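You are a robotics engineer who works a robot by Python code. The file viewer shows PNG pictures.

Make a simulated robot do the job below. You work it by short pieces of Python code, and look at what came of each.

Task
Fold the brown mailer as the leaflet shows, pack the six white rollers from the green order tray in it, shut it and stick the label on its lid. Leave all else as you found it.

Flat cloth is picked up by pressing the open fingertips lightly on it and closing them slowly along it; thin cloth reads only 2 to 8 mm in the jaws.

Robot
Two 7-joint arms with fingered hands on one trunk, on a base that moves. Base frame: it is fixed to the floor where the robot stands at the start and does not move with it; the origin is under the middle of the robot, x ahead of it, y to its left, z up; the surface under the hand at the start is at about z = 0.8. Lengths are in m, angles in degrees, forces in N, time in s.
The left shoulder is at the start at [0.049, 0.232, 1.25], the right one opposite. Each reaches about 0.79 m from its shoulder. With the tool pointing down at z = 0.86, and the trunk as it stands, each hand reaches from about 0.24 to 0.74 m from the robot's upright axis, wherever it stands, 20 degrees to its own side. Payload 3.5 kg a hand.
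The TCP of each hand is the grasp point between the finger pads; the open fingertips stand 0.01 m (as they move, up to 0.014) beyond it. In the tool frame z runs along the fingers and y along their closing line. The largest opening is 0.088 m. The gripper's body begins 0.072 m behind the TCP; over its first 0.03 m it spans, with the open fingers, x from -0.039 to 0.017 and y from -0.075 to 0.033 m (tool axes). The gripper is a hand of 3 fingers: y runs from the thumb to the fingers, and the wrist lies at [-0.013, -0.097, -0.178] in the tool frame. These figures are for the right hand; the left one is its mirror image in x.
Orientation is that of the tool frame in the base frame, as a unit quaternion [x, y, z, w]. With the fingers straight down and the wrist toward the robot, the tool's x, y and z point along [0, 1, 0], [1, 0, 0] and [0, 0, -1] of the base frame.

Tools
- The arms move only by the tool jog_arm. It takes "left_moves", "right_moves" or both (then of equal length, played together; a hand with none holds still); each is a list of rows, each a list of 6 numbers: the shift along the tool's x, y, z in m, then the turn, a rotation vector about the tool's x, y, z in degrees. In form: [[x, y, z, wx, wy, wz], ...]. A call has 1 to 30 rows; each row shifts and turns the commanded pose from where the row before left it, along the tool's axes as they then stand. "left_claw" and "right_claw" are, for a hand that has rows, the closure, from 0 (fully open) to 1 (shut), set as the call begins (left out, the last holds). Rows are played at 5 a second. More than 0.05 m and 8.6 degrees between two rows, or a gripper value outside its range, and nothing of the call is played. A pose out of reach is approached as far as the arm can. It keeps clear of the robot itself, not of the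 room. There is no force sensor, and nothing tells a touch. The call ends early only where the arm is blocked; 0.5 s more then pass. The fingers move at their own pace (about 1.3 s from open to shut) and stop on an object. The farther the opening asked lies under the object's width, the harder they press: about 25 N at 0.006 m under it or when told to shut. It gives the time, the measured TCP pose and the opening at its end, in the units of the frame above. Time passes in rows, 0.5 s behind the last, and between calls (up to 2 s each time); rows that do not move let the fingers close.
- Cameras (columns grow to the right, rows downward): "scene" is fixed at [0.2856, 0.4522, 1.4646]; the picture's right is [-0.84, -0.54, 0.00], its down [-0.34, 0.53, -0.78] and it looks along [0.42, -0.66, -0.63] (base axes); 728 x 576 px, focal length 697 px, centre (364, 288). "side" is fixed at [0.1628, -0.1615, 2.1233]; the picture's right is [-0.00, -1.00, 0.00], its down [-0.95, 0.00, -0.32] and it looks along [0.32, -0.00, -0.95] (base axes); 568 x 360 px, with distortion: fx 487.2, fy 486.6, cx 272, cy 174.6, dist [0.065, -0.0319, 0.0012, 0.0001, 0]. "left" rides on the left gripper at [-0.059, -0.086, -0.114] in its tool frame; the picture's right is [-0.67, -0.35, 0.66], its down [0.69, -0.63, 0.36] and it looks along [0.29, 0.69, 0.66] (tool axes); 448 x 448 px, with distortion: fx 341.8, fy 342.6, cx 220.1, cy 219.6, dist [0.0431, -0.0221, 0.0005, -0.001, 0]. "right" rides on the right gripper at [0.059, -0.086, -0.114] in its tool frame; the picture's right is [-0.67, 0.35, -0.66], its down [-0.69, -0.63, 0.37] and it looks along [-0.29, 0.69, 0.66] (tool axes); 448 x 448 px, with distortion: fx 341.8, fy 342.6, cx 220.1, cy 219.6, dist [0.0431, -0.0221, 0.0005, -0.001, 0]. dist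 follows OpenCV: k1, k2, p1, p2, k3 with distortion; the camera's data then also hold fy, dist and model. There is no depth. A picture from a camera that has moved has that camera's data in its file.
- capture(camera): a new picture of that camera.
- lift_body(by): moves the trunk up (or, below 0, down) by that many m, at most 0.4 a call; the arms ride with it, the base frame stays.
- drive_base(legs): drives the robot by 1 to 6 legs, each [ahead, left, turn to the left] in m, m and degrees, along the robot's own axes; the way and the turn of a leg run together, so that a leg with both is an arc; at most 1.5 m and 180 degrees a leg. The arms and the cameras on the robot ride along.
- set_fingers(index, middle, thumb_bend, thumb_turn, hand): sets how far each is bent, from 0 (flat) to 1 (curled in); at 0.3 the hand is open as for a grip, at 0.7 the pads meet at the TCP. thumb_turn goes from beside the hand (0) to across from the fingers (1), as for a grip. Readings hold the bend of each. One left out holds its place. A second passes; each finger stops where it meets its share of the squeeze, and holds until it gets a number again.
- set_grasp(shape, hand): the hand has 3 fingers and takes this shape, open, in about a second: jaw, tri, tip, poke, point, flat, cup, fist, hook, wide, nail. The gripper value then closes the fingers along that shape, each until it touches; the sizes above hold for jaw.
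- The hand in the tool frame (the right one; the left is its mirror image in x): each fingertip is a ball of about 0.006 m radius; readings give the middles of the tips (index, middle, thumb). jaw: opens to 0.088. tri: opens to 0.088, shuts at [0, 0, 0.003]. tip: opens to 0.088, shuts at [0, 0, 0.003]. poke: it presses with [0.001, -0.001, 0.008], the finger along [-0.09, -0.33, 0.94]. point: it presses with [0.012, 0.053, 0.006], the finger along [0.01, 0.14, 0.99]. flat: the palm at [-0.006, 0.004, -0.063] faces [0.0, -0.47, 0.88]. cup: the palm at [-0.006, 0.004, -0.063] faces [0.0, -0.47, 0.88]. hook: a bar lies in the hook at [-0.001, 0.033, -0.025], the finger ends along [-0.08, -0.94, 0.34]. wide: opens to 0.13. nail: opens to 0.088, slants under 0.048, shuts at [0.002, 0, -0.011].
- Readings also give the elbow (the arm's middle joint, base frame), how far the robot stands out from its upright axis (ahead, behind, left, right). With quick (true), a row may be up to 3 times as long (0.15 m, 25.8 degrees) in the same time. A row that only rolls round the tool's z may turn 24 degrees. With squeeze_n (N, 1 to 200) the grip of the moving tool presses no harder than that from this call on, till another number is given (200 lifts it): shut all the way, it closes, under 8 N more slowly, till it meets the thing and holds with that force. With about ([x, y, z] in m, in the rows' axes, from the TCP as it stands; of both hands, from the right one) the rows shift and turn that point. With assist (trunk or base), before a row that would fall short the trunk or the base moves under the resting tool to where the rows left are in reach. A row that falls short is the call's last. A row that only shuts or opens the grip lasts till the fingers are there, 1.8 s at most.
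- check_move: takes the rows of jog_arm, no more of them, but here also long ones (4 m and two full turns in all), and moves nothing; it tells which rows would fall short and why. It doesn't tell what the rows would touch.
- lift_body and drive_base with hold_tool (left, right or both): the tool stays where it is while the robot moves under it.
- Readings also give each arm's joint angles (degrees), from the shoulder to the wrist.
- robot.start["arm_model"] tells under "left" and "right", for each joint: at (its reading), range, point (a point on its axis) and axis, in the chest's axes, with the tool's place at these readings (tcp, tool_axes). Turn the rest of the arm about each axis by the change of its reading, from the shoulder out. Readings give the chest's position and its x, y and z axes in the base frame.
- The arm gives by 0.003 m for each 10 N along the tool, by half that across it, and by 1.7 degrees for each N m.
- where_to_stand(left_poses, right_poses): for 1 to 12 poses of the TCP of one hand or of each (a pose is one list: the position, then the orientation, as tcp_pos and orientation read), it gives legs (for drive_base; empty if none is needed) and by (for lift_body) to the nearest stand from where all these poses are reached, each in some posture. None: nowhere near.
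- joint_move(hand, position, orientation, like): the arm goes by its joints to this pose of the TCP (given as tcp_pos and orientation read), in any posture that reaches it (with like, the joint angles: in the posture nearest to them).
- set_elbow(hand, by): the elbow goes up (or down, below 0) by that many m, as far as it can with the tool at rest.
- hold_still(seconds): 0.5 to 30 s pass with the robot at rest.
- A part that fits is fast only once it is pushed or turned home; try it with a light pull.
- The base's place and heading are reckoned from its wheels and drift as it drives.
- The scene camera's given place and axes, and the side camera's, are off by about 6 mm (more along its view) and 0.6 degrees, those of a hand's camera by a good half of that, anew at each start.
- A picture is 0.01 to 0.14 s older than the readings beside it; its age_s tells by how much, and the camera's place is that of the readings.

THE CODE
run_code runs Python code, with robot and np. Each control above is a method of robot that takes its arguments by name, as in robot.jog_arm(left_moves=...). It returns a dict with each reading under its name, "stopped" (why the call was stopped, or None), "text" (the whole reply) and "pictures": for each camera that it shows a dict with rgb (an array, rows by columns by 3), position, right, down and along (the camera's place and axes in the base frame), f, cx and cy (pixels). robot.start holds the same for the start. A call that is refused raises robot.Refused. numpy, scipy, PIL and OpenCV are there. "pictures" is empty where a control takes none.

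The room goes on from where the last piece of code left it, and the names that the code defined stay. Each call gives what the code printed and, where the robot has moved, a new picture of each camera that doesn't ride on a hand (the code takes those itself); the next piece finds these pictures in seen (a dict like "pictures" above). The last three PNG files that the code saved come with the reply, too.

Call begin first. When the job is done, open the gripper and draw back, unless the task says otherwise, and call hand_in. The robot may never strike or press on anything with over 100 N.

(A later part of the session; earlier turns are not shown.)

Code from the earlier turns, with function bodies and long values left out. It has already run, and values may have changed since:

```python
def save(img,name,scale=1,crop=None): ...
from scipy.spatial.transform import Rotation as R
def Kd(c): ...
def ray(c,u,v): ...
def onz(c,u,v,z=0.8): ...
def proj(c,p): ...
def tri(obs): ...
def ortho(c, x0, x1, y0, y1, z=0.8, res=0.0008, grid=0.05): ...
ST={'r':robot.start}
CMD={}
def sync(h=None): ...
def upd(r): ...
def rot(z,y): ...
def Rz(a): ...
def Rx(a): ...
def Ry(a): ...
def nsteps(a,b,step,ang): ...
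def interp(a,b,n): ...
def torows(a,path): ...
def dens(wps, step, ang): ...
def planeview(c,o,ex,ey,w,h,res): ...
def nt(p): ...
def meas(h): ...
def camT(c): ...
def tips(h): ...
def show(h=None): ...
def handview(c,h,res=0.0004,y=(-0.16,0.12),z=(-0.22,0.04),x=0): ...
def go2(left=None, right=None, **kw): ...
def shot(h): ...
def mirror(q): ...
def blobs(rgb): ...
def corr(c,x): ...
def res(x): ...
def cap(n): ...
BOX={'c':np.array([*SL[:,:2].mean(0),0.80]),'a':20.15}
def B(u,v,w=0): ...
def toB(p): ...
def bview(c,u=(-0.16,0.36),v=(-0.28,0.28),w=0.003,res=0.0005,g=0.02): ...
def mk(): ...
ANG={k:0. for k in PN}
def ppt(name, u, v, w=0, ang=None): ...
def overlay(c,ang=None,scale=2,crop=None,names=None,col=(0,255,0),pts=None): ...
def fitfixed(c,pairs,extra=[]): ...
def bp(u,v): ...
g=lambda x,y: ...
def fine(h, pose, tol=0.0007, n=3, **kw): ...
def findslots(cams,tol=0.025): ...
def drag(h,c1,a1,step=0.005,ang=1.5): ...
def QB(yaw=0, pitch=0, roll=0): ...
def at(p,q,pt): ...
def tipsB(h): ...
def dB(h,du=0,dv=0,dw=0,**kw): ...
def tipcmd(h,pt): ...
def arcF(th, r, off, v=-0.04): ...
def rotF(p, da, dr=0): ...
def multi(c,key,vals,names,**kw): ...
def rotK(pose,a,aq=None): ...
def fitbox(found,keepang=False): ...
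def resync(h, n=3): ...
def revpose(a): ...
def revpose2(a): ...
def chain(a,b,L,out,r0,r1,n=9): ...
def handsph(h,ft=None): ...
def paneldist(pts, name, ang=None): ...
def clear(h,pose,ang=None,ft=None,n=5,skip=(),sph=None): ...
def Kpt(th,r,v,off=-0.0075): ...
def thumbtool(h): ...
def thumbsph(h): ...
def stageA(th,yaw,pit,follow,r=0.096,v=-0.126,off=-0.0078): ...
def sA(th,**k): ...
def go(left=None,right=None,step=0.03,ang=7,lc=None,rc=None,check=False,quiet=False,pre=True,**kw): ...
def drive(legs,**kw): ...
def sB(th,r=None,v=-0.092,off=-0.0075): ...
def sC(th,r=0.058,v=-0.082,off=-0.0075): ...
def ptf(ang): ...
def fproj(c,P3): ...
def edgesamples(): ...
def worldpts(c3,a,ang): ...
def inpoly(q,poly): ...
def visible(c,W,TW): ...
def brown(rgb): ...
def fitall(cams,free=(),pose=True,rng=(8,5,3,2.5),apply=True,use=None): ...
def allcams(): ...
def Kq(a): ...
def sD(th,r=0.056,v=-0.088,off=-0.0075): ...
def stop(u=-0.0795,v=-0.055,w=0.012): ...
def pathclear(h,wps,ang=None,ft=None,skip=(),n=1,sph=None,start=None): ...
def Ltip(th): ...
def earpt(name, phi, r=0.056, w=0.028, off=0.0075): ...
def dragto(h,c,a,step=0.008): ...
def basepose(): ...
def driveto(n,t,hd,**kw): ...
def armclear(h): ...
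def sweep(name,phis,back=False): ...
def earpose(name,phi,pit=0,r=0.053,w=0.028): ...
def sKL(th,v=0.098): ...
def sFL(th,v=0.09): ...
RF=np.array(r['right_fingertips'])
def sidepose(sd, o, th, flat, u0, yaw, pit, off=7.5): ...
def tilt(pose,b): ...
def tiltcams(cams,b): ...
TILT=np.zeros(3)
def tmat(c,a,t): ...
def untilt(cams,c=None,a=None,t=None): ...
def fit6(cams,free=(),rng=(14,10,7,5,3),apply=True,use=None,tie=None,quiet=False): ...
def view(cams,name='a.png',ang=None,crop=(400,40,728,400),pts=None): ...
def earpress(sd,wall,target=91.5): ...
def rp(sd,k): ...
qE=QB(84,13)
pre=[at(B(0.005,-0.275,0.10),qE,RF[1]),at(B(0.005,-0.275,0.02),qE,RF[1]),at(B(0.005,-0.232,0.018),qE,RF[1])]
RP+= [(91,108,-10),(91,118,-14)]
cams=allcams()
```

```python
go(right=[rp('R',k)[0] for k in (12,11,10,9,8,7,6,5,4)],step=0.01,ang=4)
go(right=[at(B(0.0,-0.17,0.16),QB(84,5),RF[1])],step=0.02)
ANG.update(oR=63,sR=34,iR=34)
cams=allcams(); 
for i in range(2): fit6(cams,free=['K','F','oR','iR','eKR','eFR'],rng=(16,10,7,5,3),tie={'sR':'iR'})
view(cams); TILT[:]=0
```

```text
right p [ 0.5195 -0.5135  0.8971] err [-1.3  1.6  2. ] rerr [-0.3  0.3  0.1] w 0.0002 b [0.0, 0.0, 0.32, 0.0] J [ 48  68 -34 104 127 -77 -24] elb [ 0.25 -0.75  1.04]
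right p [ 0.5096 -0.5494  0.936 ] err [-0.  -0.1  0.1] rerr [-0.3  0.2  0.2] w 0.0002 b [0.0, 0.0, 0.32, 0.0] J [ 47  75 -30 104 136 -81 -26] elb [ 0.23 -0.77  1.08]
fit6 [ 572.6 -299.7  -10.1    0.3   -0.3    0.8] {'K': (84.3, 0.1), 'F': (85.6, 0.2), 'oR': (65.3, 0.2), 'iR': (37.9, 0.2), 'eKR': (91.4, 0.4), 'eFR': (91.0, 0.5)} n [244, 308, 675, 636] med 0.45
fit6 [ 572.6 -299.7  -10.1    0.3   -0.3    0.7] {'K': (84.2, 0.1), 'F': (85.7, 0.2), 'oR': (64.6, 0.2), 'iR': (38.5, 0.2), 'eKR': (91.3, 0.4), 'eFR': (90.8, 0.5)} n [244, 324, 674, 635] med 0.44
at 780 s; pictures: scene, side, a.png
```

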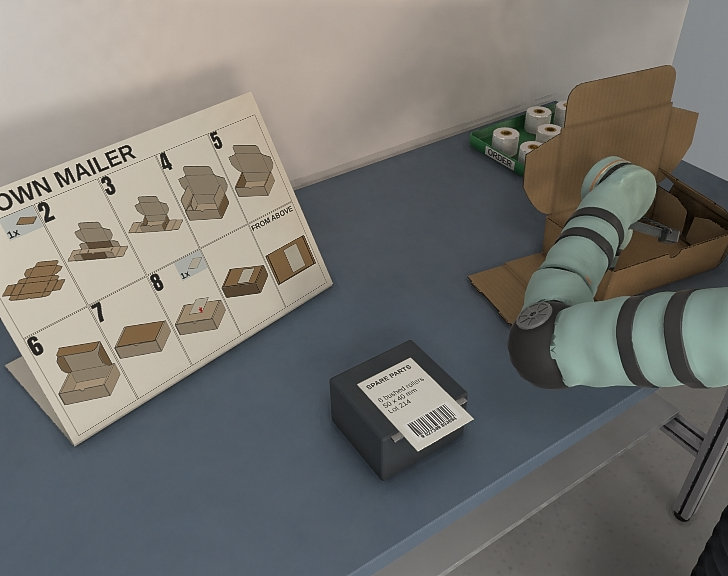

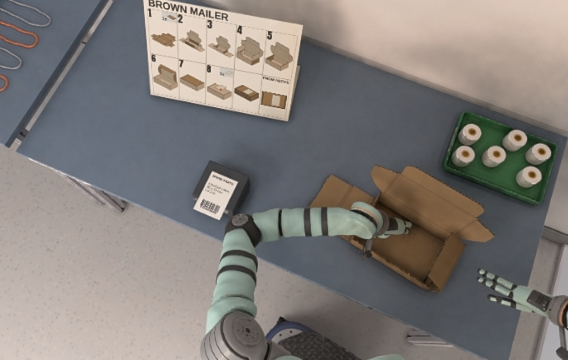

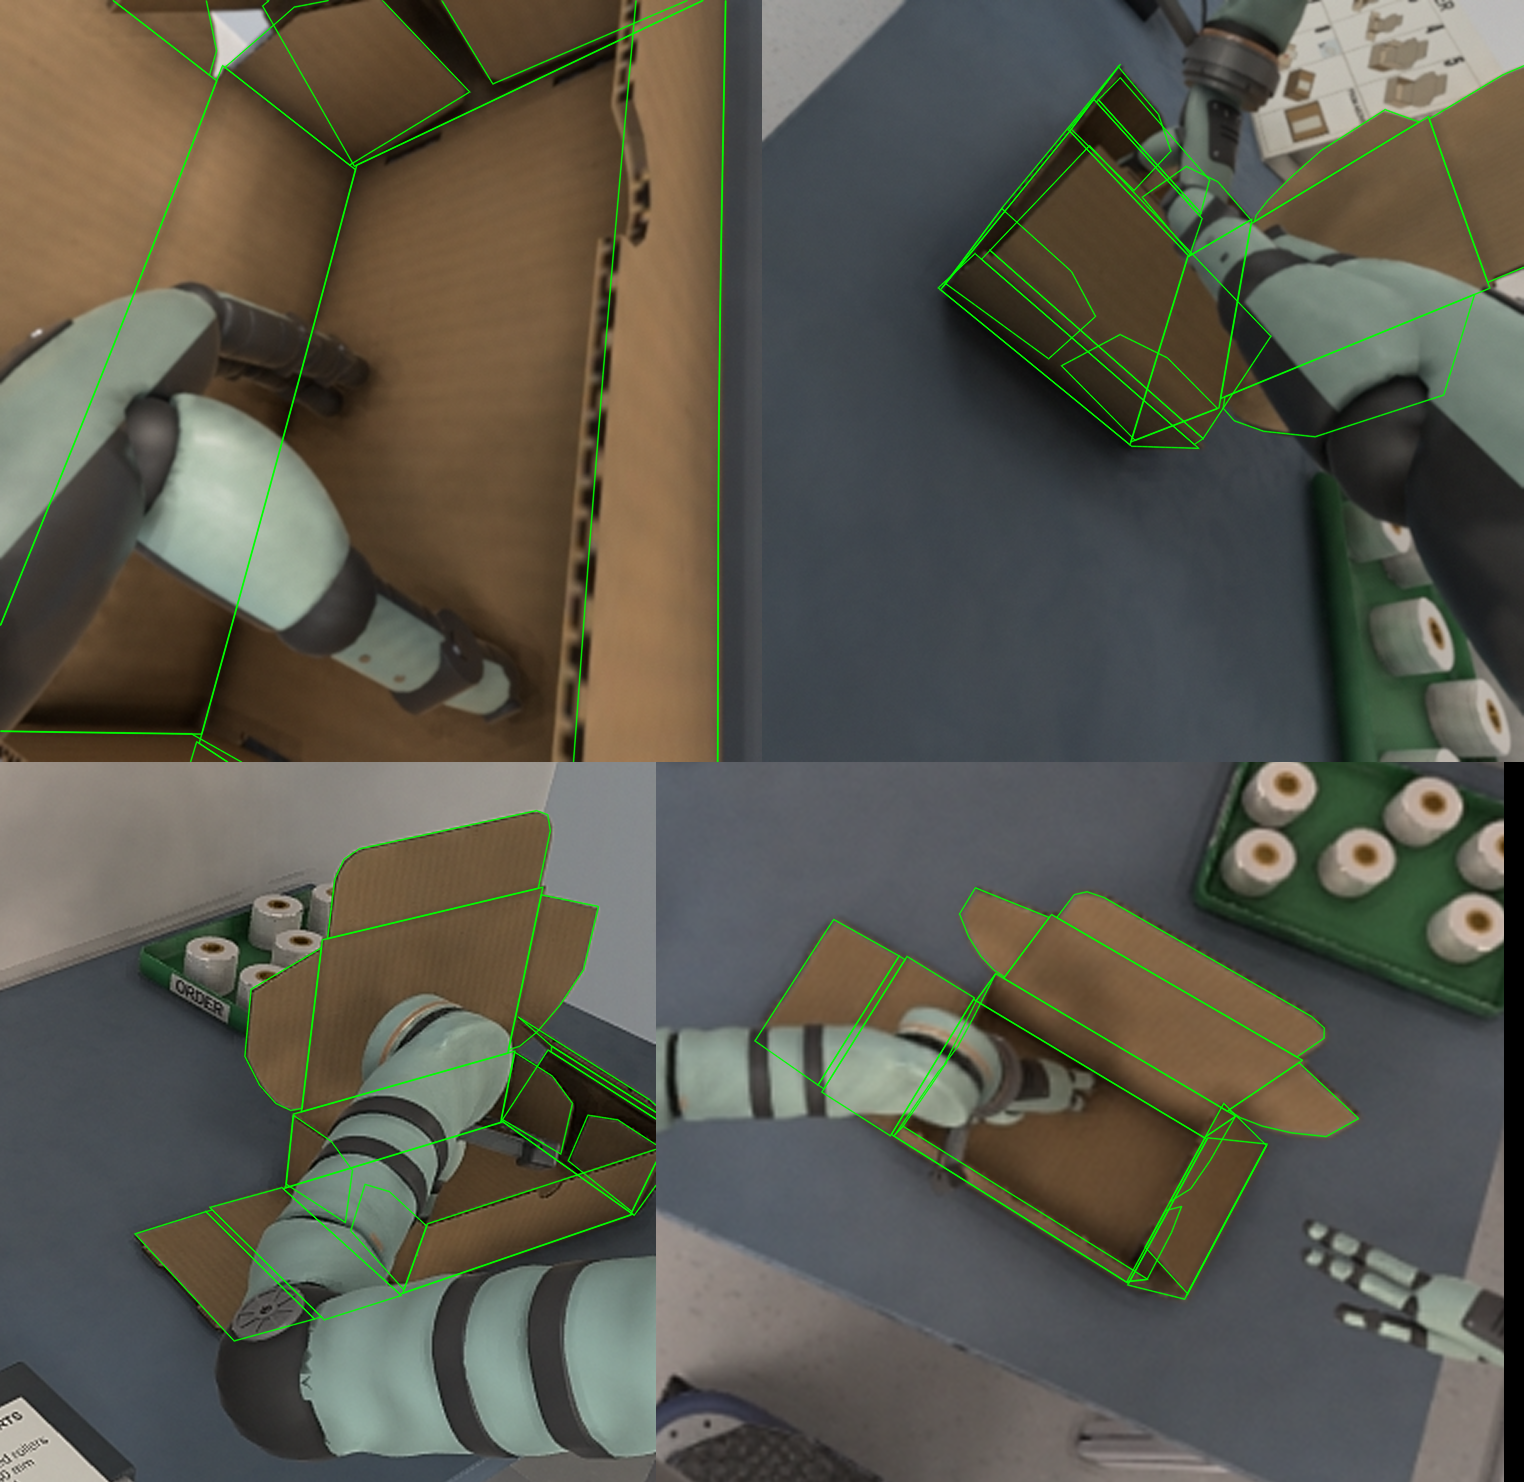

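```python
r=upd(robot.set_grasp(shape='jaw',hand='right')); r=upd(robot.hold_still(seconds=1.0))
go(right=[CMD['right']]*3,rc=0.28,squeeze_n=14)
print(ST['r']['right_fingertips'])
def jawft(h,d):
    sx=1 if h=='right' else -1
    return np.array([[0.005*sx,d/2,0.0025],[-0.009*sx,d/2,0.003],[0,-d/2,0.002]])
def rollpose(sd,o,th,d=None,pit=None,r=38,wT=0.032,gap=0.0012,u0=0.0):
    sv=1 if sd=='L' else -1; ang={'o'+sd:o,'s'+sd:th/2,'i'+sd:th/2}
    f=ppt('i'+sd,u0*1000,sv*(187+r),-7.5,ang); t=np.array([u0,sv*(0.120+gap),wT])
    if d is None: d=np.linalg.norm(f-t); pit=np.degrees(np.arctan2(f[2]-t[2],abs(f[1]-t[1])))
    q=QB(-sv*90,pit)
    return at(B(*f),q,[0,d/2,0.0028]),d,pit,ang
A1=[(55,77,0.076,40),(65,77,0.076,40),(78,77,0.076,40),(90,80,0.076,40),(90,90,0.076,40),(90,100,0.076,40)]
for a in A1:
    ps,d,pit,ang=rollpose('R',*a); print(a,clear('right',ps,ang=ang,ft=jawft('right',d),n=4))
THS=[100,110,120,128,136,143,150,156,162,168,174,180]
for th in THS:
    ps,d,pit,ang=rollpose('R',90,th); print(th,round(d*1000,1),round(pit,1),clear('right',ps,ang=ang,ft=jawft('right',d),n=4))
pre=[(rollpose('R',*A1[0])[0][0]+[0,0,0.03],rollpose('R',*A1[0])[0][1])]
print(pathclear('right',pre,n=2))
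print(go(right=pre+[rollpose('R',*a)[0] for a in A1]+[rollpose('R',90,th)[0] for th in THS],check=True))
```

```text
right p [ 0.5096 -0.549   0.9359] err [ 0.   0.3 -0. ] rerr [-0.4  0.2  0.1] w 0.0653 b [0.41, 0.41, 0.41, 0.99] J [ 47  75 -30 104 136 -81 -26] elb [ 0.23 -0.77  1.07]
[[0.0051, 0.0384, 0.005], [-0.0089, 0.0385, 0.0026], [0.0002, -0.038, 0.0028]]
(55, 77, 0.076, 40) [(-0.2, 'iR', 'middle'), (31.2, 'sR', 'middle'), (31.8, 'oR', 'thumb'), (35.3, 'eKR', 'middle')]
(65, 77, 0.076, 40) [(-0.2, 'iR', 'middle'), (26.9, 'oR', 'thumb'), (26.9, 'sR', 'thumb'), (31.0, 'eKR', 'middle')]
(78, 77, 0.076, 40) [(-0.2, 'iR', 'middle'), (20.7, 'oR', 'thumb'), (24.2, 'sR', 'thumb'), (32.1, 'eKR', 'middle')]
(90, 80, 0.076, 40) [(-0.2, 'iR', 'middle'), (11.1, 'oR', 'thumb'), (15.4, 'eFR', 'thumb'), (16.2, 'eKR', 'thumb')]
(90, 90, 0.076, 40) [(-0.2, 'iR', 'middle'), (8.8, 'oR', 'thumb'), (13.1, 'eFR', 'thumb'), (13.8, 'eKR', 'thumb')]
(90, 100, 0.076, 40) [(-0.1, 'iR', 'middle'), (7.7, 'oR', 'thumb'), (11.9, 'eFR', 'thumb'), (12.6, 'eKR', 'thumb')]
100 67.3 39.3 [(-0.1, 'iR', 'middle'), (1.5, 'oR', 'thumb'), (6.2, 'eFR', 'thumb'), (7.0, 'eKR', 'thumb')]
110 62.9 34.4 [(-0.1, 'iR', 'middle'), (1.5, 'oR', 'thumb'), (6.1, 'eFR', 'thumb'), (7.0, 'eKR', 'thumb')]
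120 58.0 29.4 [(-0.1, 'iR', 'middle'), (1.4, 'oR', 'thumb'), (6.1, 'eFR', 'thumb'), (6.9, 'eKR', 'thumb')]
128 53.9 25.4 [(-0.1, 'iR', 'middle'), (1.3, 'oR', 'thumb'), (6.0, 'eFR', 'thumb'), (6.9, 'eKR', 'thumb')]
136 49.5 21.5 [(-0.1, 'iR', 'middle'), (1.3, 'oR', 'thumb'), (6.0, 'eFR', 'thumb'), (6.8, 'eKR', 'thumb')]
143 45.5 18.0 [(-0.1, 'iR', 'middle'), (1.2, 'oR', 'thumb'), (5.9, 'eFR', 'thumb'), (6.8, 'eKR', 'thumb')]
150 41.3 14.6 [(-0.1, 'iR', 'middle'), (1.2, 'oR', 'thumb'), (5.9, 'eFR', 'thumb'), (6.7, 'eKR', 'thumb')]
156 37.6 11.6 [(-0.0, 'iR', 'middle'), (1.2, 'oR', 'thumb'), (5.9, 'eFR', 'thumb'), (6.7, 'eKR', 'thumb')]
162 33.9 8.7 [(-0.0, 'iR', 'middle'), (1.1, 'oR', 'thumb'), (5.8, 'eFR', 'thumb'), (6.7, 'eKR', 'thumb')]
168 30.1 5.8 [(-0.0, 'iR', 'middle'), (1.1, 'oR', 'thumb'), (5.8, 'eFR', 'thumb'), (6.6, 'eKR', 'thumb')]
174 26.2 2.9 [(-0.0, 'iR', 'middle'), (1.0, 'oR', 'thumb'), (5.8, 'eFR', 'thumb'), (5.9, 'eKR', 'middle')]
180 22.2 -0.0 [(-0.0, 'iR', 'index'), (1.0, 'oR', 'thumb'), (2.0, 'eKR', 'middle'), (2.6, 'eFR', 'index')]
[[(29.9, 'iR', 'index'), (42.3, 'sR', 'thumb')]]
24 rows: every row is in reach
True
at 786 s; pictures: scene, side
```

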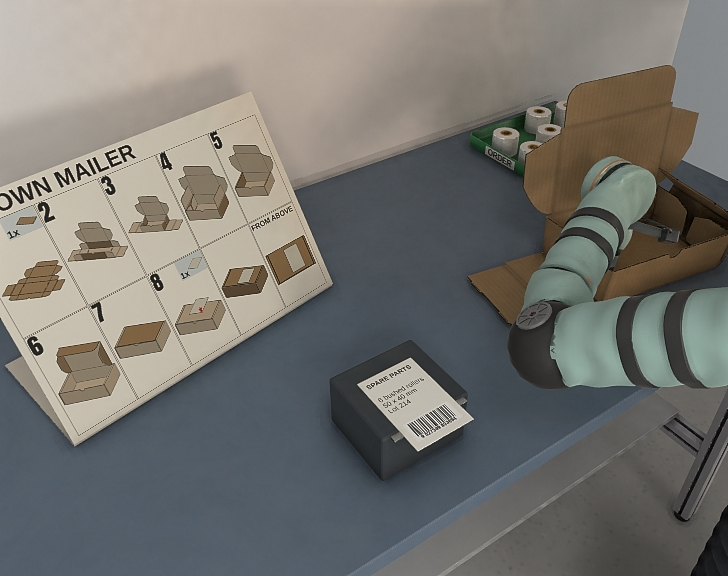

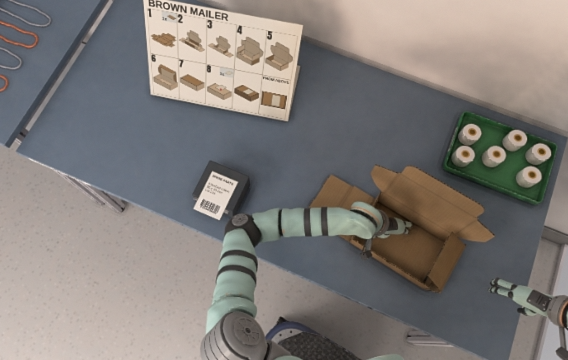

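```python
def clawof(d): return float(np.clip((0.1008-d)/0.088,0,1))
def rollsteps(sd,ths,**kw):
    h='left' if sd=='L' else 'right'
    for th in ths:
        ps,d,pit,ang=rollpose(sd,90,th,**kw)
        go(**{h:ps},step=0.003,ang=2,quiet=True)
        go(**{h:[CMD[h]]*2,h[0]+'c':clawof(d)},quiet=True,pre=False)
        print(th,round(d*1000,1),np.round(tipsB(h)[:,1:]).tolist())
go(right=pre,step=0.015); resync('right'); print(armclear('right'))
go(right=[rollpose('R',*a)[0] for a in A1],step=0.006)
rollsteps('R',THS[:8])
ANG.update(oR=89,sR=77,iR=77)
cams=allcams(); fit6(cams,free=['K','F','oR','iR'],rng=(10,7,5,3),tie={'sR':'iR'}); view(cams); TILT[:]=0
```

```text
right p [ 0.5444 -0.4607  0.905 ] err [ 0.2 -1.1  0.4] rerr [ 0.2 -0.  -0.1] w 0.0658 b [0.41, 0.41, 0.41, 0.99] J [ 38  51 -22  89 150 -76 -54] elb [ 0.24 -0.71  0.96]
{'disp': 732, 'table': 118, 'leaflet': 730, 'tray': 264}
right p [ 0.5544 -0.3981  0.8521] err [-0.6  0.1 -0.3] rerr [ 0.  -0.1  0. ] w 0.0633 b [0.42, 0.41, 0.4, 0.99] J [ 38  41 -26  86 140 -71 -58] elb [ 0.26 -0.67  0.92]
100 67.3 [[-73.0, 70.0], [-74.0, 70.0], [-121.0, 33.0]]
110 62.9 [[-71.0, 69.0], [-71.0, 68.0], [-124.0, 34.0]]
120 58.0 [[-70.0, 60.0], [-70.0, 61.0], [-121.0, 33.0]]
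128 53.9 [[-72.0, 59.0], [-72.0, 58.0], [-122.0, 35.0]]
136 49.5 [[-74.0, 51.0], [-74.0, 51.0], [-118.0, 35.0]]
143 45.5 [[-76.0, 47.0], [-74.0, 48.0], [-119.0, 34.0]]
150 41.3 [[-84.0, 42.0], [-82.0, 43.0], [-117.0, 34.0]]
156 37.6 [[-86.0, 37.0], [-85.0, 38.0], [-119.0, 32.0]]
fit6 [ 573.4 -300.4  -10.3    0.2   -0.5    0.6] {'K': (85.1, 0.1), 'F': (85.5, 0.2), 'oR': (88.6, 0.2), 'iR': (75.7, 0.2)} n [136, 324, 579, 624] med 0.41
at 814 s; pictures: scene, side, a.png
```

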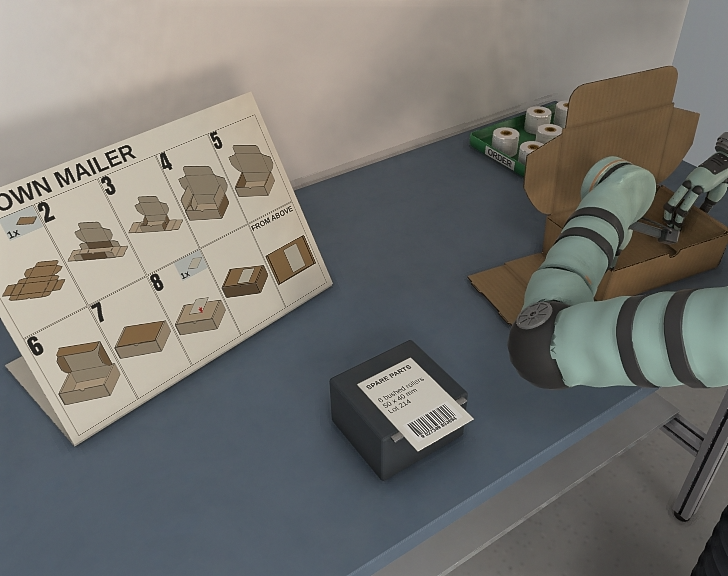

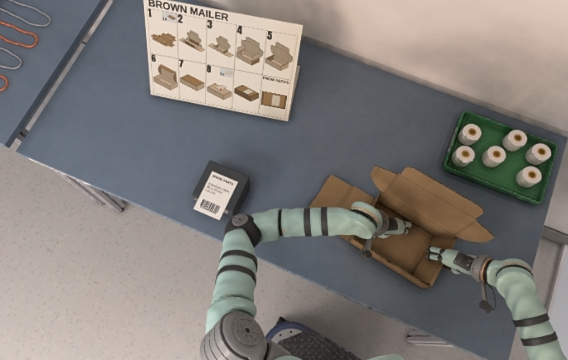

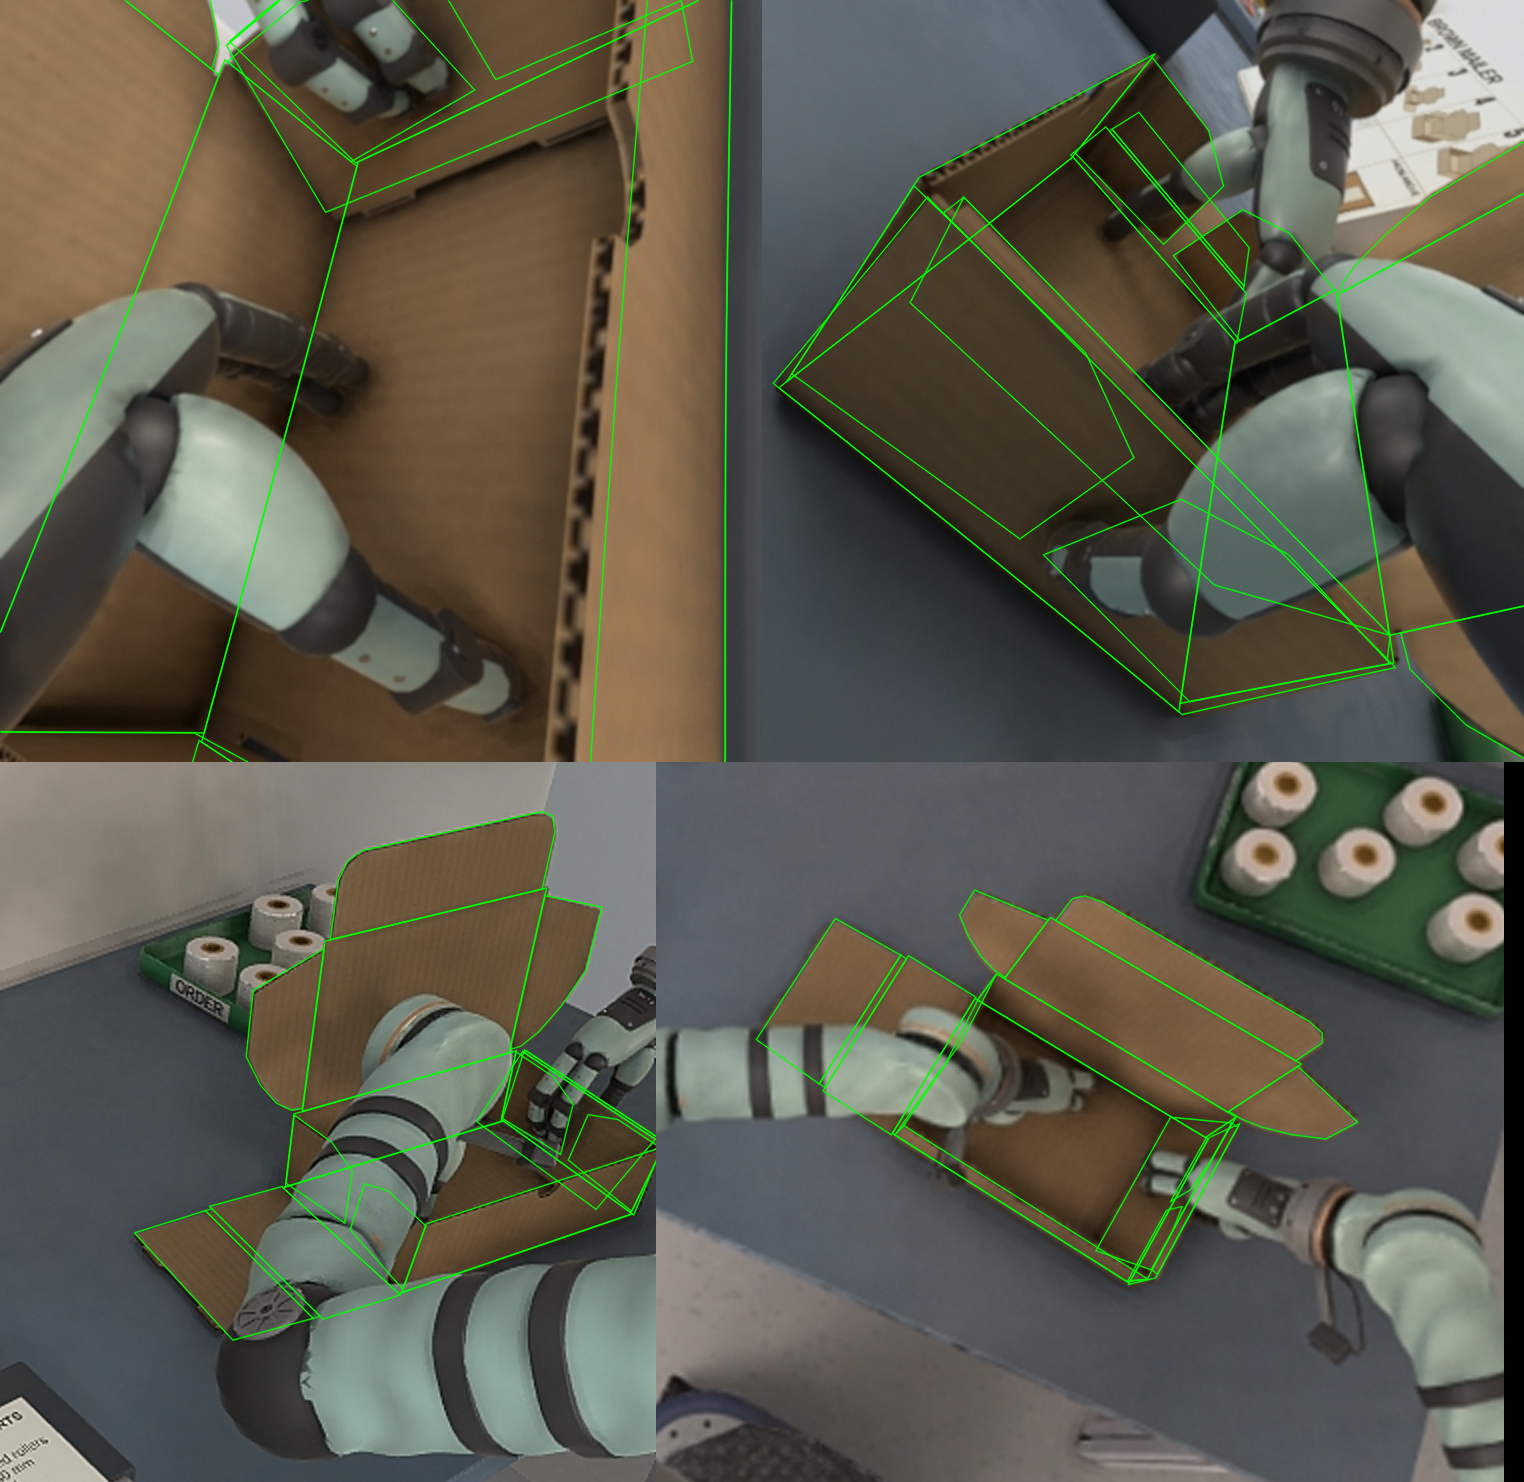

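```python
rollsteps('R',THS[8:])
a=cap('left')['rgb']
go(right=[CMD['right']]*4,rc=1,squeeze_n=18); print(tipsB('right'))
b=cap('left')['rgb']
save(np.hstack([a[:200,100:420],b[:200,100:420]]),'a.png',2.5)
```

```text
162 33.9 [[-88.0, 37.0], [-88.0, 36.0], [-116.0, 32.0]]
168 30.1 [[-89.0, 34.0], [-89.0, 35.0], [-117.0, 34.0]]
174 26.2 [[-90.0, 36.0], [-89.0, 36.0], [-119.0, 35.0]]
180 22.2 [[-90.0, 35.0], [-89.0, 35.0], [-119.0, 36.0]]
right p [ 0.5531 -0.4048  0.8374] err [-0.7  3.9  2.6] rerr [ 0.3 -0.2 -0.1] w 0.0188 b [0.61, 0.61, 0.63, 1.0] J [ 60  50 -51  95 112 -74 -20] elb [ 0.33 -0.69  1.02]
[[  -4.9  -90.9   35.3]
 [   7.3  -89.3   34.3]
 [  -1.5 -117.2   36.3]]
at 825 s; pictures: scene, side, a.png
```

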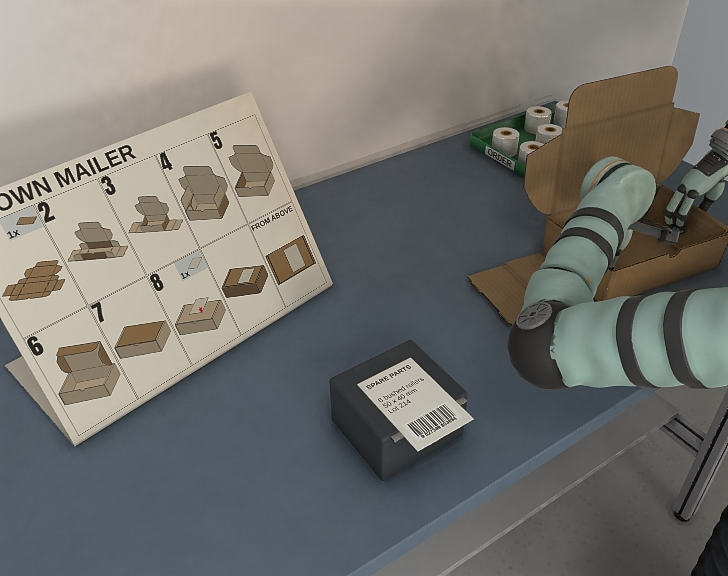

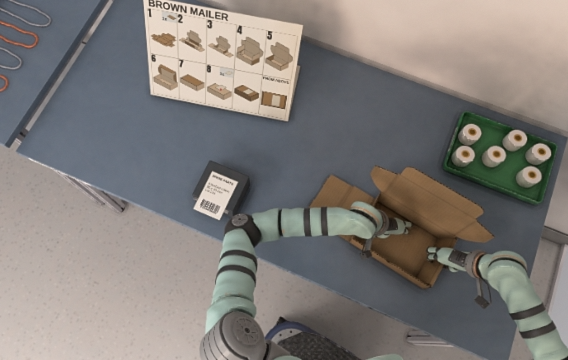

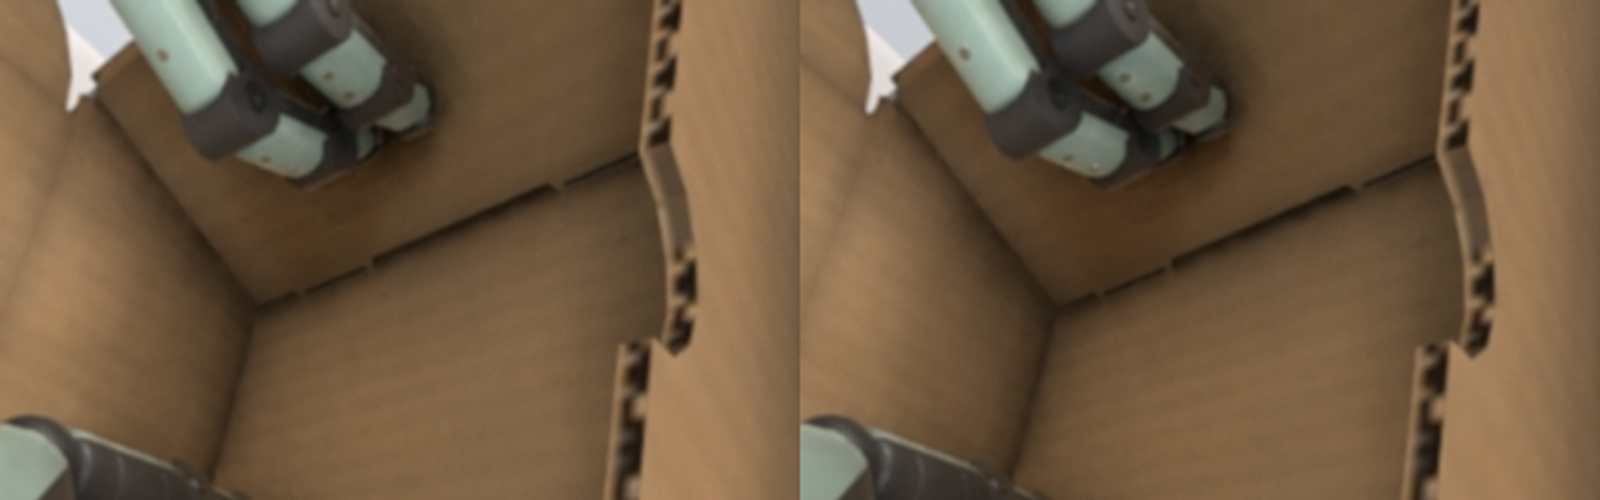

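```python
def pitchabout(h,pt,dp,sv):
    p,q=CMD[h]; c=p+q.apply(pt); ax=Rz(BOX['a']).apply([-sv,0,0]); Q=R.from_rotvec(np.radians(dp)*ax)
    return (c+Q.apply(p-c),Q*q)
ps=pitchabout('right',[0,-0.014,0.002],8,-1); print(toB(ps[0]),toB(CMD['right'][0]), (ps[1]*QB(90,8).inv()).magnitude())
ps=(ps[0]+[0,0,0.002],ps[1])
go(right=ps,step=0.002,ang=1.5,rc=1,squeeze_n=25); print(tipsB('right'))
go(right=[CMD['right']]*3); print(tipsB('right'))
b=cap('left')['rgb']
save(b[:200,100:420],'a.png',3)
```

```text
[ 0.     -0.1105  0.0367] [ 0.     -0.1101  0.0348] 6.449732006818637e-16
right p [ 0.5537 -0.4071  0.8388] err [-0.   2.   0.1] rerr [-0.4  0.   0.2] w 0.0173 b [0.62, 0.61, 0.64, 1.0] J [ 55  51 -46  94 117 -70 -28] elb [ 0.31 -0.69  1.  ]
[[  -3.5  -91.9   37.7]
 [   8.2  -91.3   37.9]
 [   0.8 -118.2   36. ]]
right p [ 0.5537 -0.4071  0.8388] err [-0.   2.   0.1] rerr [-0.4  0.   0.2] w 0.0173 b [0.62, 0.61, 0.64, 1.0] J [ 55  51 -46  94 117 -70 -28] elb [ 0.31 -0.69  1.  ]
[[  -3.5  -91.9   37.7]
 [   8.8  -92.2   37.5]
 [   0.8 -118.2   36. ]]
at 830 s; pictures: scene, side, a.png
```

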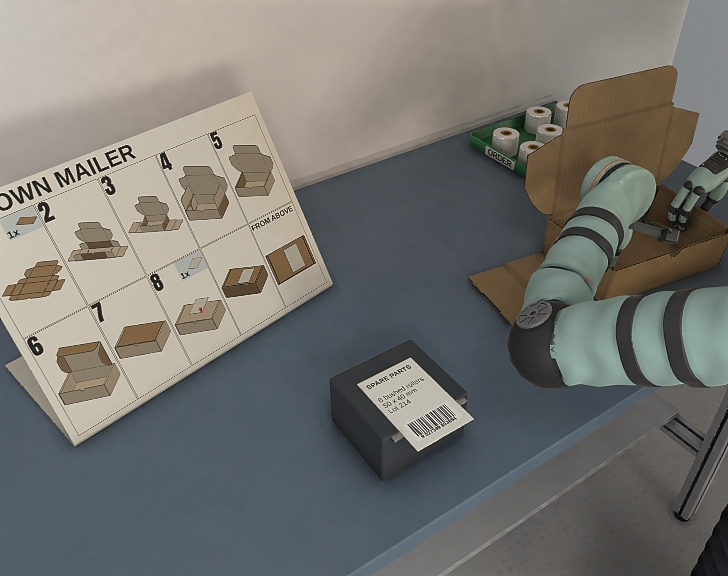

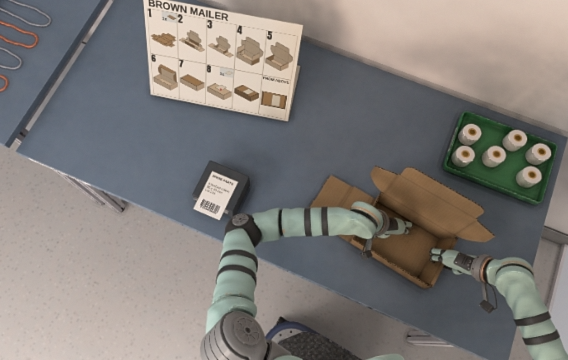

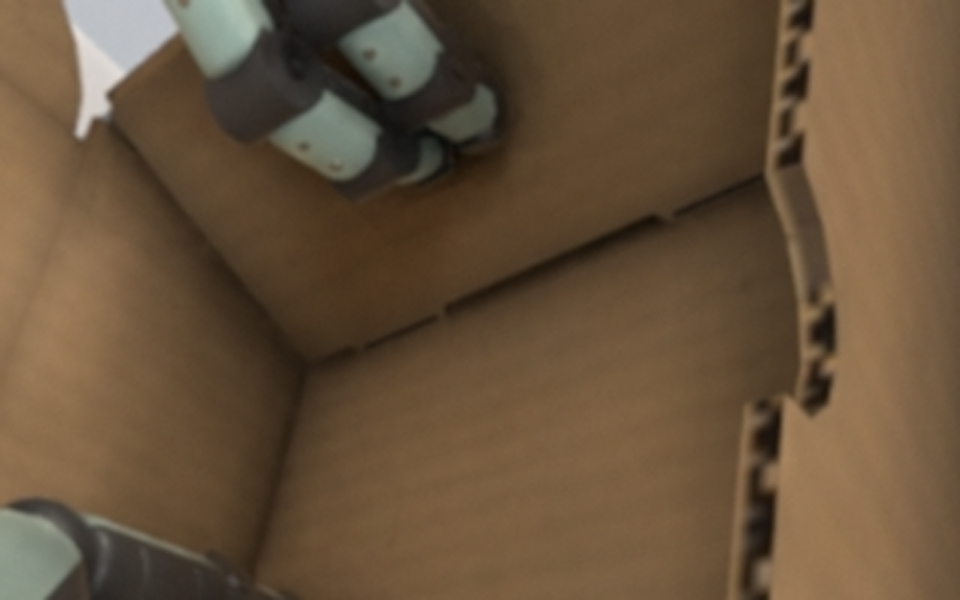

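```python
cams=allcams(); c=cams[0]
for px in [(360,350),(440,317),(670,218),(305,365),(445,308),(650,216)]:
    uv=(px[0]/3+100,px[1]/3)
    print(px,[np.round(toB(onz(c,uv,0.8+w))*1000,1) for w in (0.0025,0.005)])
ANG.update(oR=88,sR=85,iR=82)
fit6(cams,free=['K','F','oR','iR'],rng=(7,5,3),tie={'sR':'iR'})
save(np.hstack([overlay(untilt(cams)[0],None,scale=3.5,crop=(100,0,420,200))]),'a.png'); save(cams[1]['rgb'],'b.png',2.5);TILT[:]=0
```

```text
Traceback (most recent call last):
  File "code123", line 4, in <module>
    print(px,[np.round(toB(onz(c,uv,0.8+w))*1000,1) for w in (0.0025,0.005)])
                           ~~~^^^^^^^^^^^^
  File "code2", line 16, in onz
    o,r=ray(c,u,v); return o+r*(z-o[2])/r[2]
        ~~~^^^^^^^
  File "code2", line 12, in ray
    p=cv2.undistortPoints(np.array([[[u,v]]],float),K,d)[0,0]
                          ~~~~~~~~^^^^^^^^^^^^^^^^^
ValueError: setting an array element with a sequence. The requested array has an inhomogeneous shape after 3 dimensions. The detected shape was (1, 1, 2) + inhomogeneous part.
at 832 s; pictures: none, as the robot has not moved
```

```python
for px in [(360,350),(440,317),(670,218),(305,365),(445,308),(650,216)]:
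    uv=(px[0]/3+100,px[1]/3)
    print(px,[np.round(toB(onz(c,*uv,0.8+w))*1000,1) for w in (0.0025,0.005)])
ANG.update(oR=88,sR=85,iR=82)
fit6(cams,free=['K','F','oR','iR'],rng=(7,5,3),tie={'sR':'iR'})
save(np.hstack([overlay(untilt(cams)[0],None,scale=3.5,crop=(100,0,420,200))]),'a.png'); save(cams[1]['rgb'],'b.png',2.5);TILT[:]=0
```

```text
(360, 350) [array([ 52.8, -86.4,   2.5]), array([ 49.7, -83.6,   5. ])]
(440, 317) [array([ 29.1, -86.5,   2.5]), array([ 26.4, -83.6,   5. ])]
(670, 218) [array([-23.6, -87.4,   2.5]), array([-25.1, -84.5,   5. ])]
(305, 365) [array([ 72.1, -88.9,   2.5]), array([ 68.6, -86. ,   5. ])]
(445, 308) [array([ 28.2, -88.5,   2.5]), array([ 25.5, -85.6,   5. ])]
(650, 216) [array([-19.4, -89.9,   2.5]), array([-21., -87.,   5.])]
fit6 [ 573.7 -301.5   -9.8    0.2   -0.6    0.5] {'K': (85.0, 0.1), 'F': (86.0, 0.2), 'oR': (87.9, 0.2), 'iR': (81.1, 0.2)} n [164, 326, 588, 657] med 0.44
at 832 s; pictures: a.png, b.png
```

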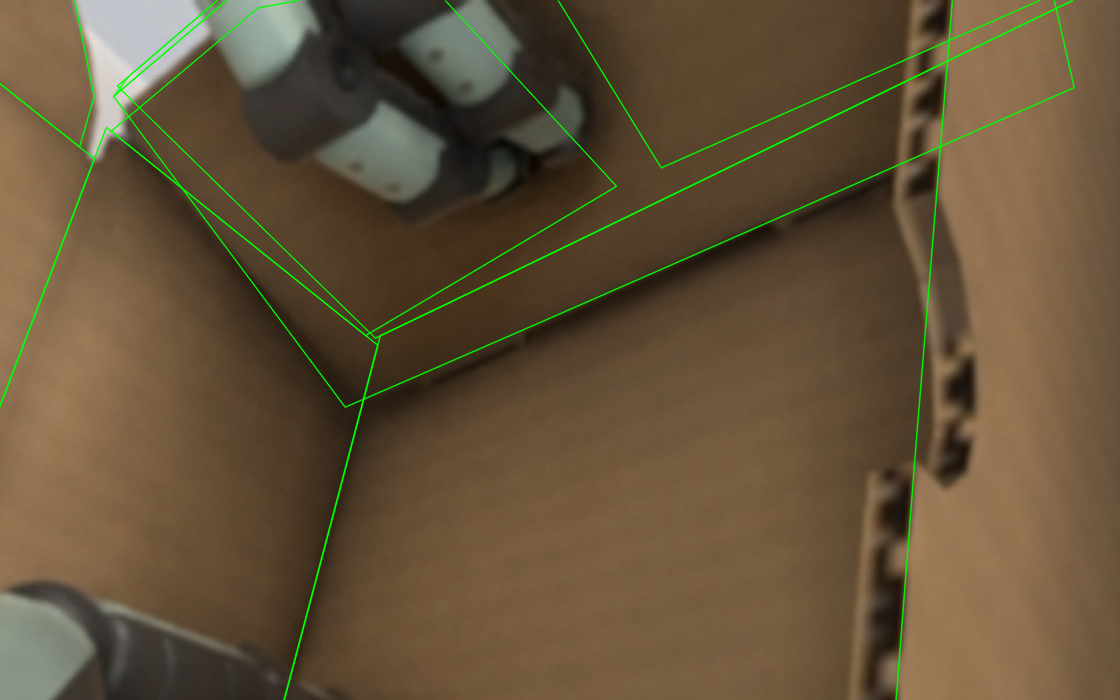

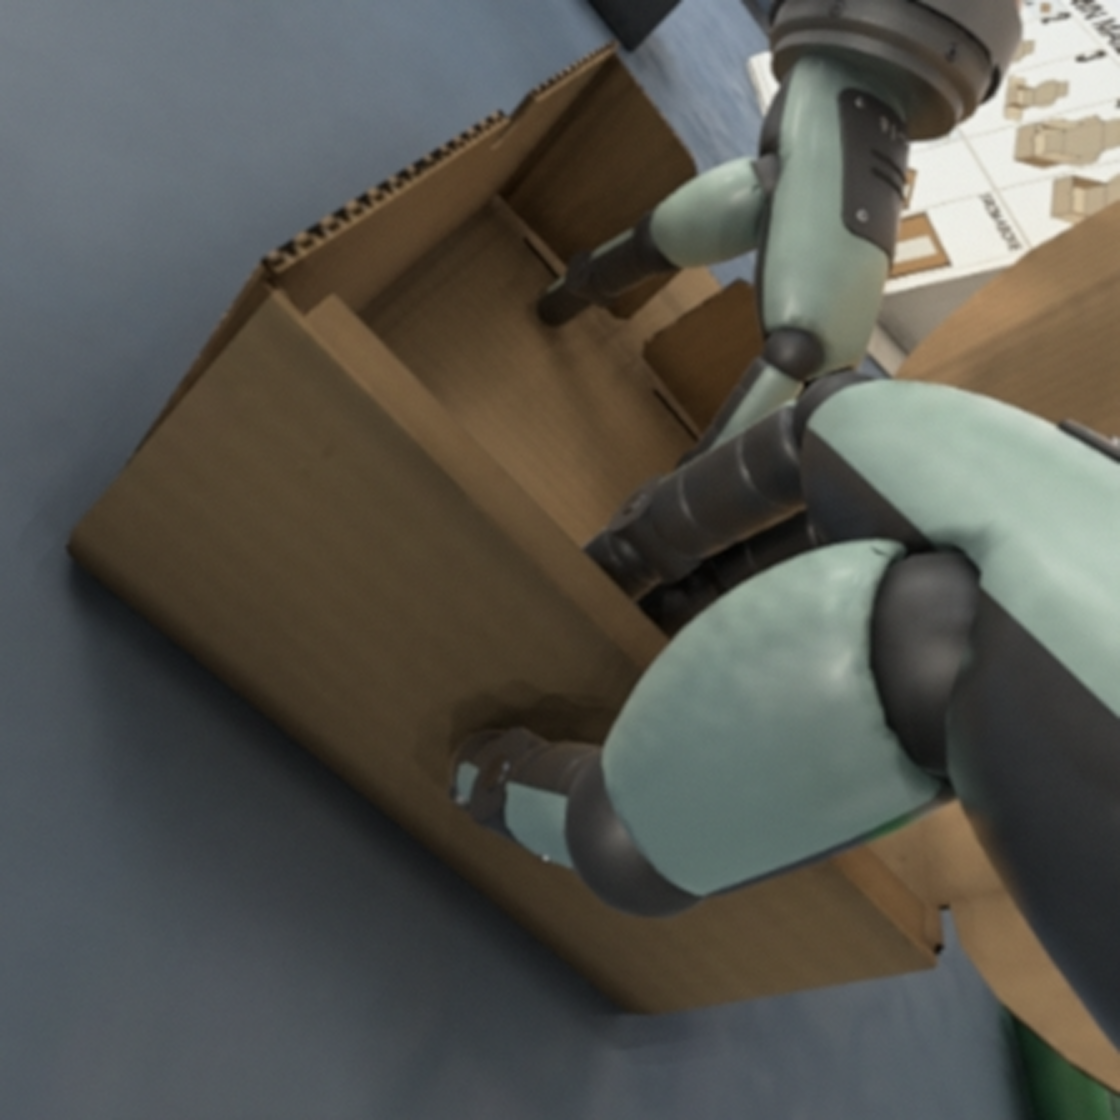

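```python
ims=[]
for i in range(3):
    ps=pitchabout('right',[0,-0.013,0.002],5,-1); ps=(ps[0]+[0,0,0.0005],ps[1])
    go(right=[ps,ps,ps],step=0.002,ang=1.5); print(tipsB('right').tolist())
    ims.append(cap('left')['rgb'][:200,100:420])
save(np.hstack(ims),'a.png',1.7)
```

```text
right p [ 0.554  -0.4096  0.8384] err [ 0.3 -0.1 -1.9] rerr [-0.5 -0.1  0.1] w 0.0098 b [0.69, 0.68, 0.66, 1.0] J [ 52  50 -43  94 120 -69 -33] elb [ 0.3  -0.7   0.99]
[[-4.1, -99.9, 38.5], [8.2, -99.6, 38.2], [0.3, -116.4, 36.1]]
right p [ 0.5541 -0.4097  0.8402] err [ 0.5  0.3 -1.7] rerr [-0.6 -0.3  0. ] w 0.0096 b [0.68, 0.67, 0.66, 1.0] J [ 49  50 -40  92 123 -68 -39] elb [ 0.29 -0.69  0.98]
[[-3.9, -100.0, 41.2], [8.4, -99.7, 41.0], [0.4, -116.2, 37.4]]
right p [ 0.5541 -0.4083  0.8412] err [ 0.6  2.2 -2.2] rerr [-0.6  0.2 -0. ] w 0.0093 b [0.67, 0.67, 0.67, 1.0] J [ 46  49 -37  91 127 -67 -44] elb [ 0.28 -0.69  0.97]
[[-5.1, -97.7, 42.3], [8.2, -98.4, 43.6], [0.5, -113.6, 38.0]]
at 840 s; pictures: scene, side, a.png
```

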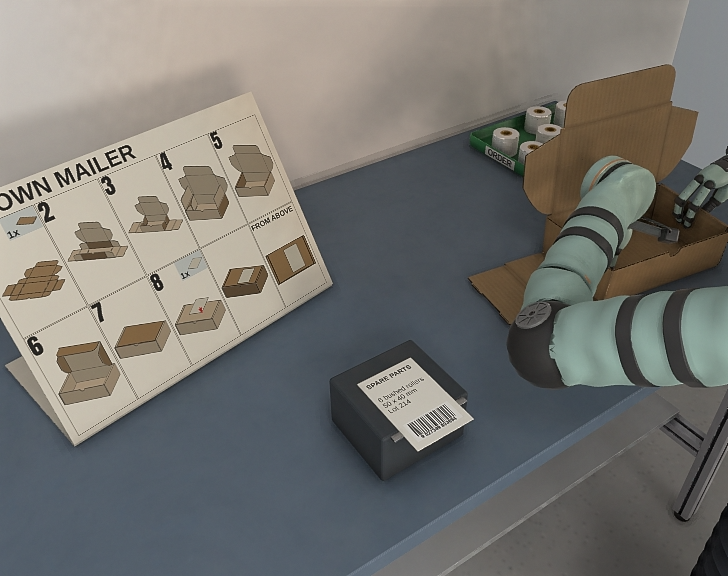

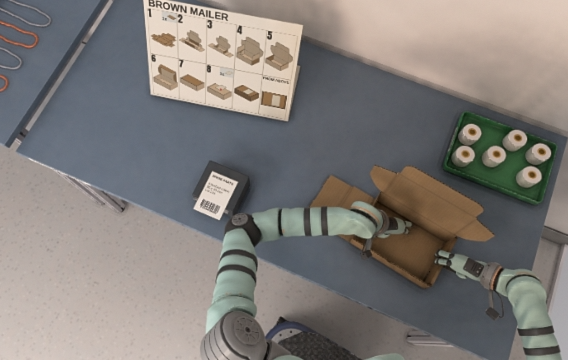

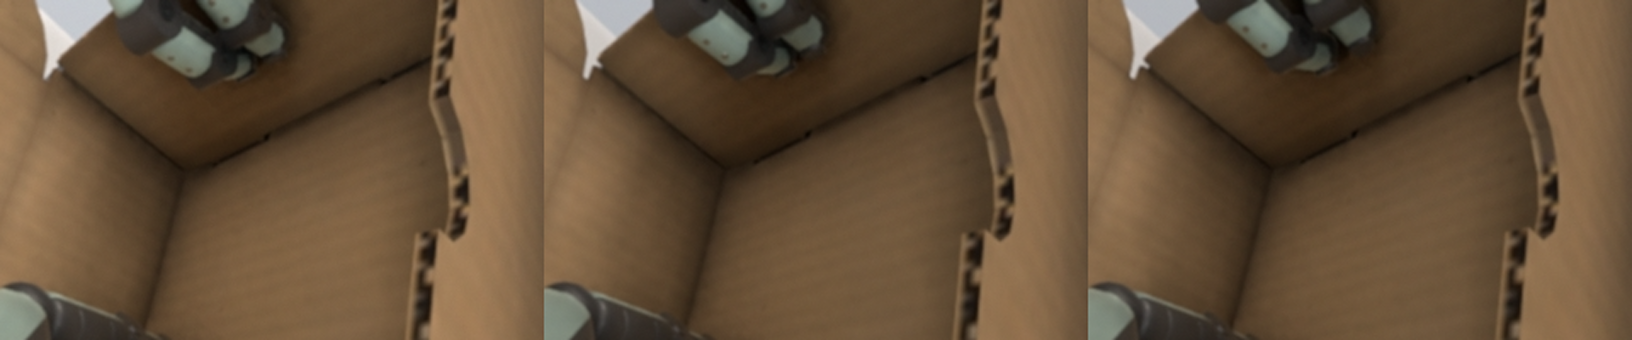

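```python
ps=pitchabout('right',[0,-0.009,0.002],-20,-1); ps=(ps[0]+[0,0,-0.003],ps[1])
go(right=ps,step=0.002,ang=2); print(tipsB('right').tolist())
a=cap('left')['rgb'][:200,100:420]
go(right=[CMD['right']]*3,rc=0.72); go(right=[CMD['right']]*3,rc=0.45); 
b=cap('left')['rgb'][:200,100:420]
save(np.hstack([a,b]),'b.png',2.5)
ANG.update(oR=90,sR=90,iR=90)
cams=allcams(); fit6(cams,free=['K','F','oR','iR'],rng=(7,5,3),tie={'sR':'iR'}); view(cams); TILT[:]=0
```

```text
right p [ 0.5544 -0.4076  0.838 ] err [0.7 1.6 0.5] rerr [-0.4 -0.2  0.1] w 0.0085 b [0.69, 0.7, 0.67, 1.0] J [ 58  51 -49  95 114 -73 -23] elb [ 0.32 -0.69  1.01]
[[-6.2, -99.3, 35.7], [10.4, -98.7, 37.4], [-1.4, -114.5, 35.4]]
right p [ 0.5527 -0.4082  0.8373] err [-1.   1.  -0.2] rerr [-0.4 -0.2  0.1] w 0.0248 b [0.59, 0.59, 0.59, 1.0] J [ 58  51 -49  95 114 -72 -23] elb [ 0.32 -0.69  1.01]
right p [ 0.5528 -0.4084  0.8373] err [-0.9  0.8 -0.2] rerr [-0.4 -0.2  0.1] w 0.0474 b [0.48, 0.48, 0.48, 1.0] J [ 58  51 -49  95 114 -72 -23] elb [ 0.32 -0.69  1.01]
fit6 [ 573.9 -301.2  -10.    -0.    -0.7    0.1] {'K': (84.9, 0.1), 'F': (86.4, 0.2), 'oR': (89.1, 0.2), 'iR': (87.7, 0.2)} n [199, 322, 586, 627] med 0.44
at 849 s; pictures: scene, side, b.png, a.png
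```

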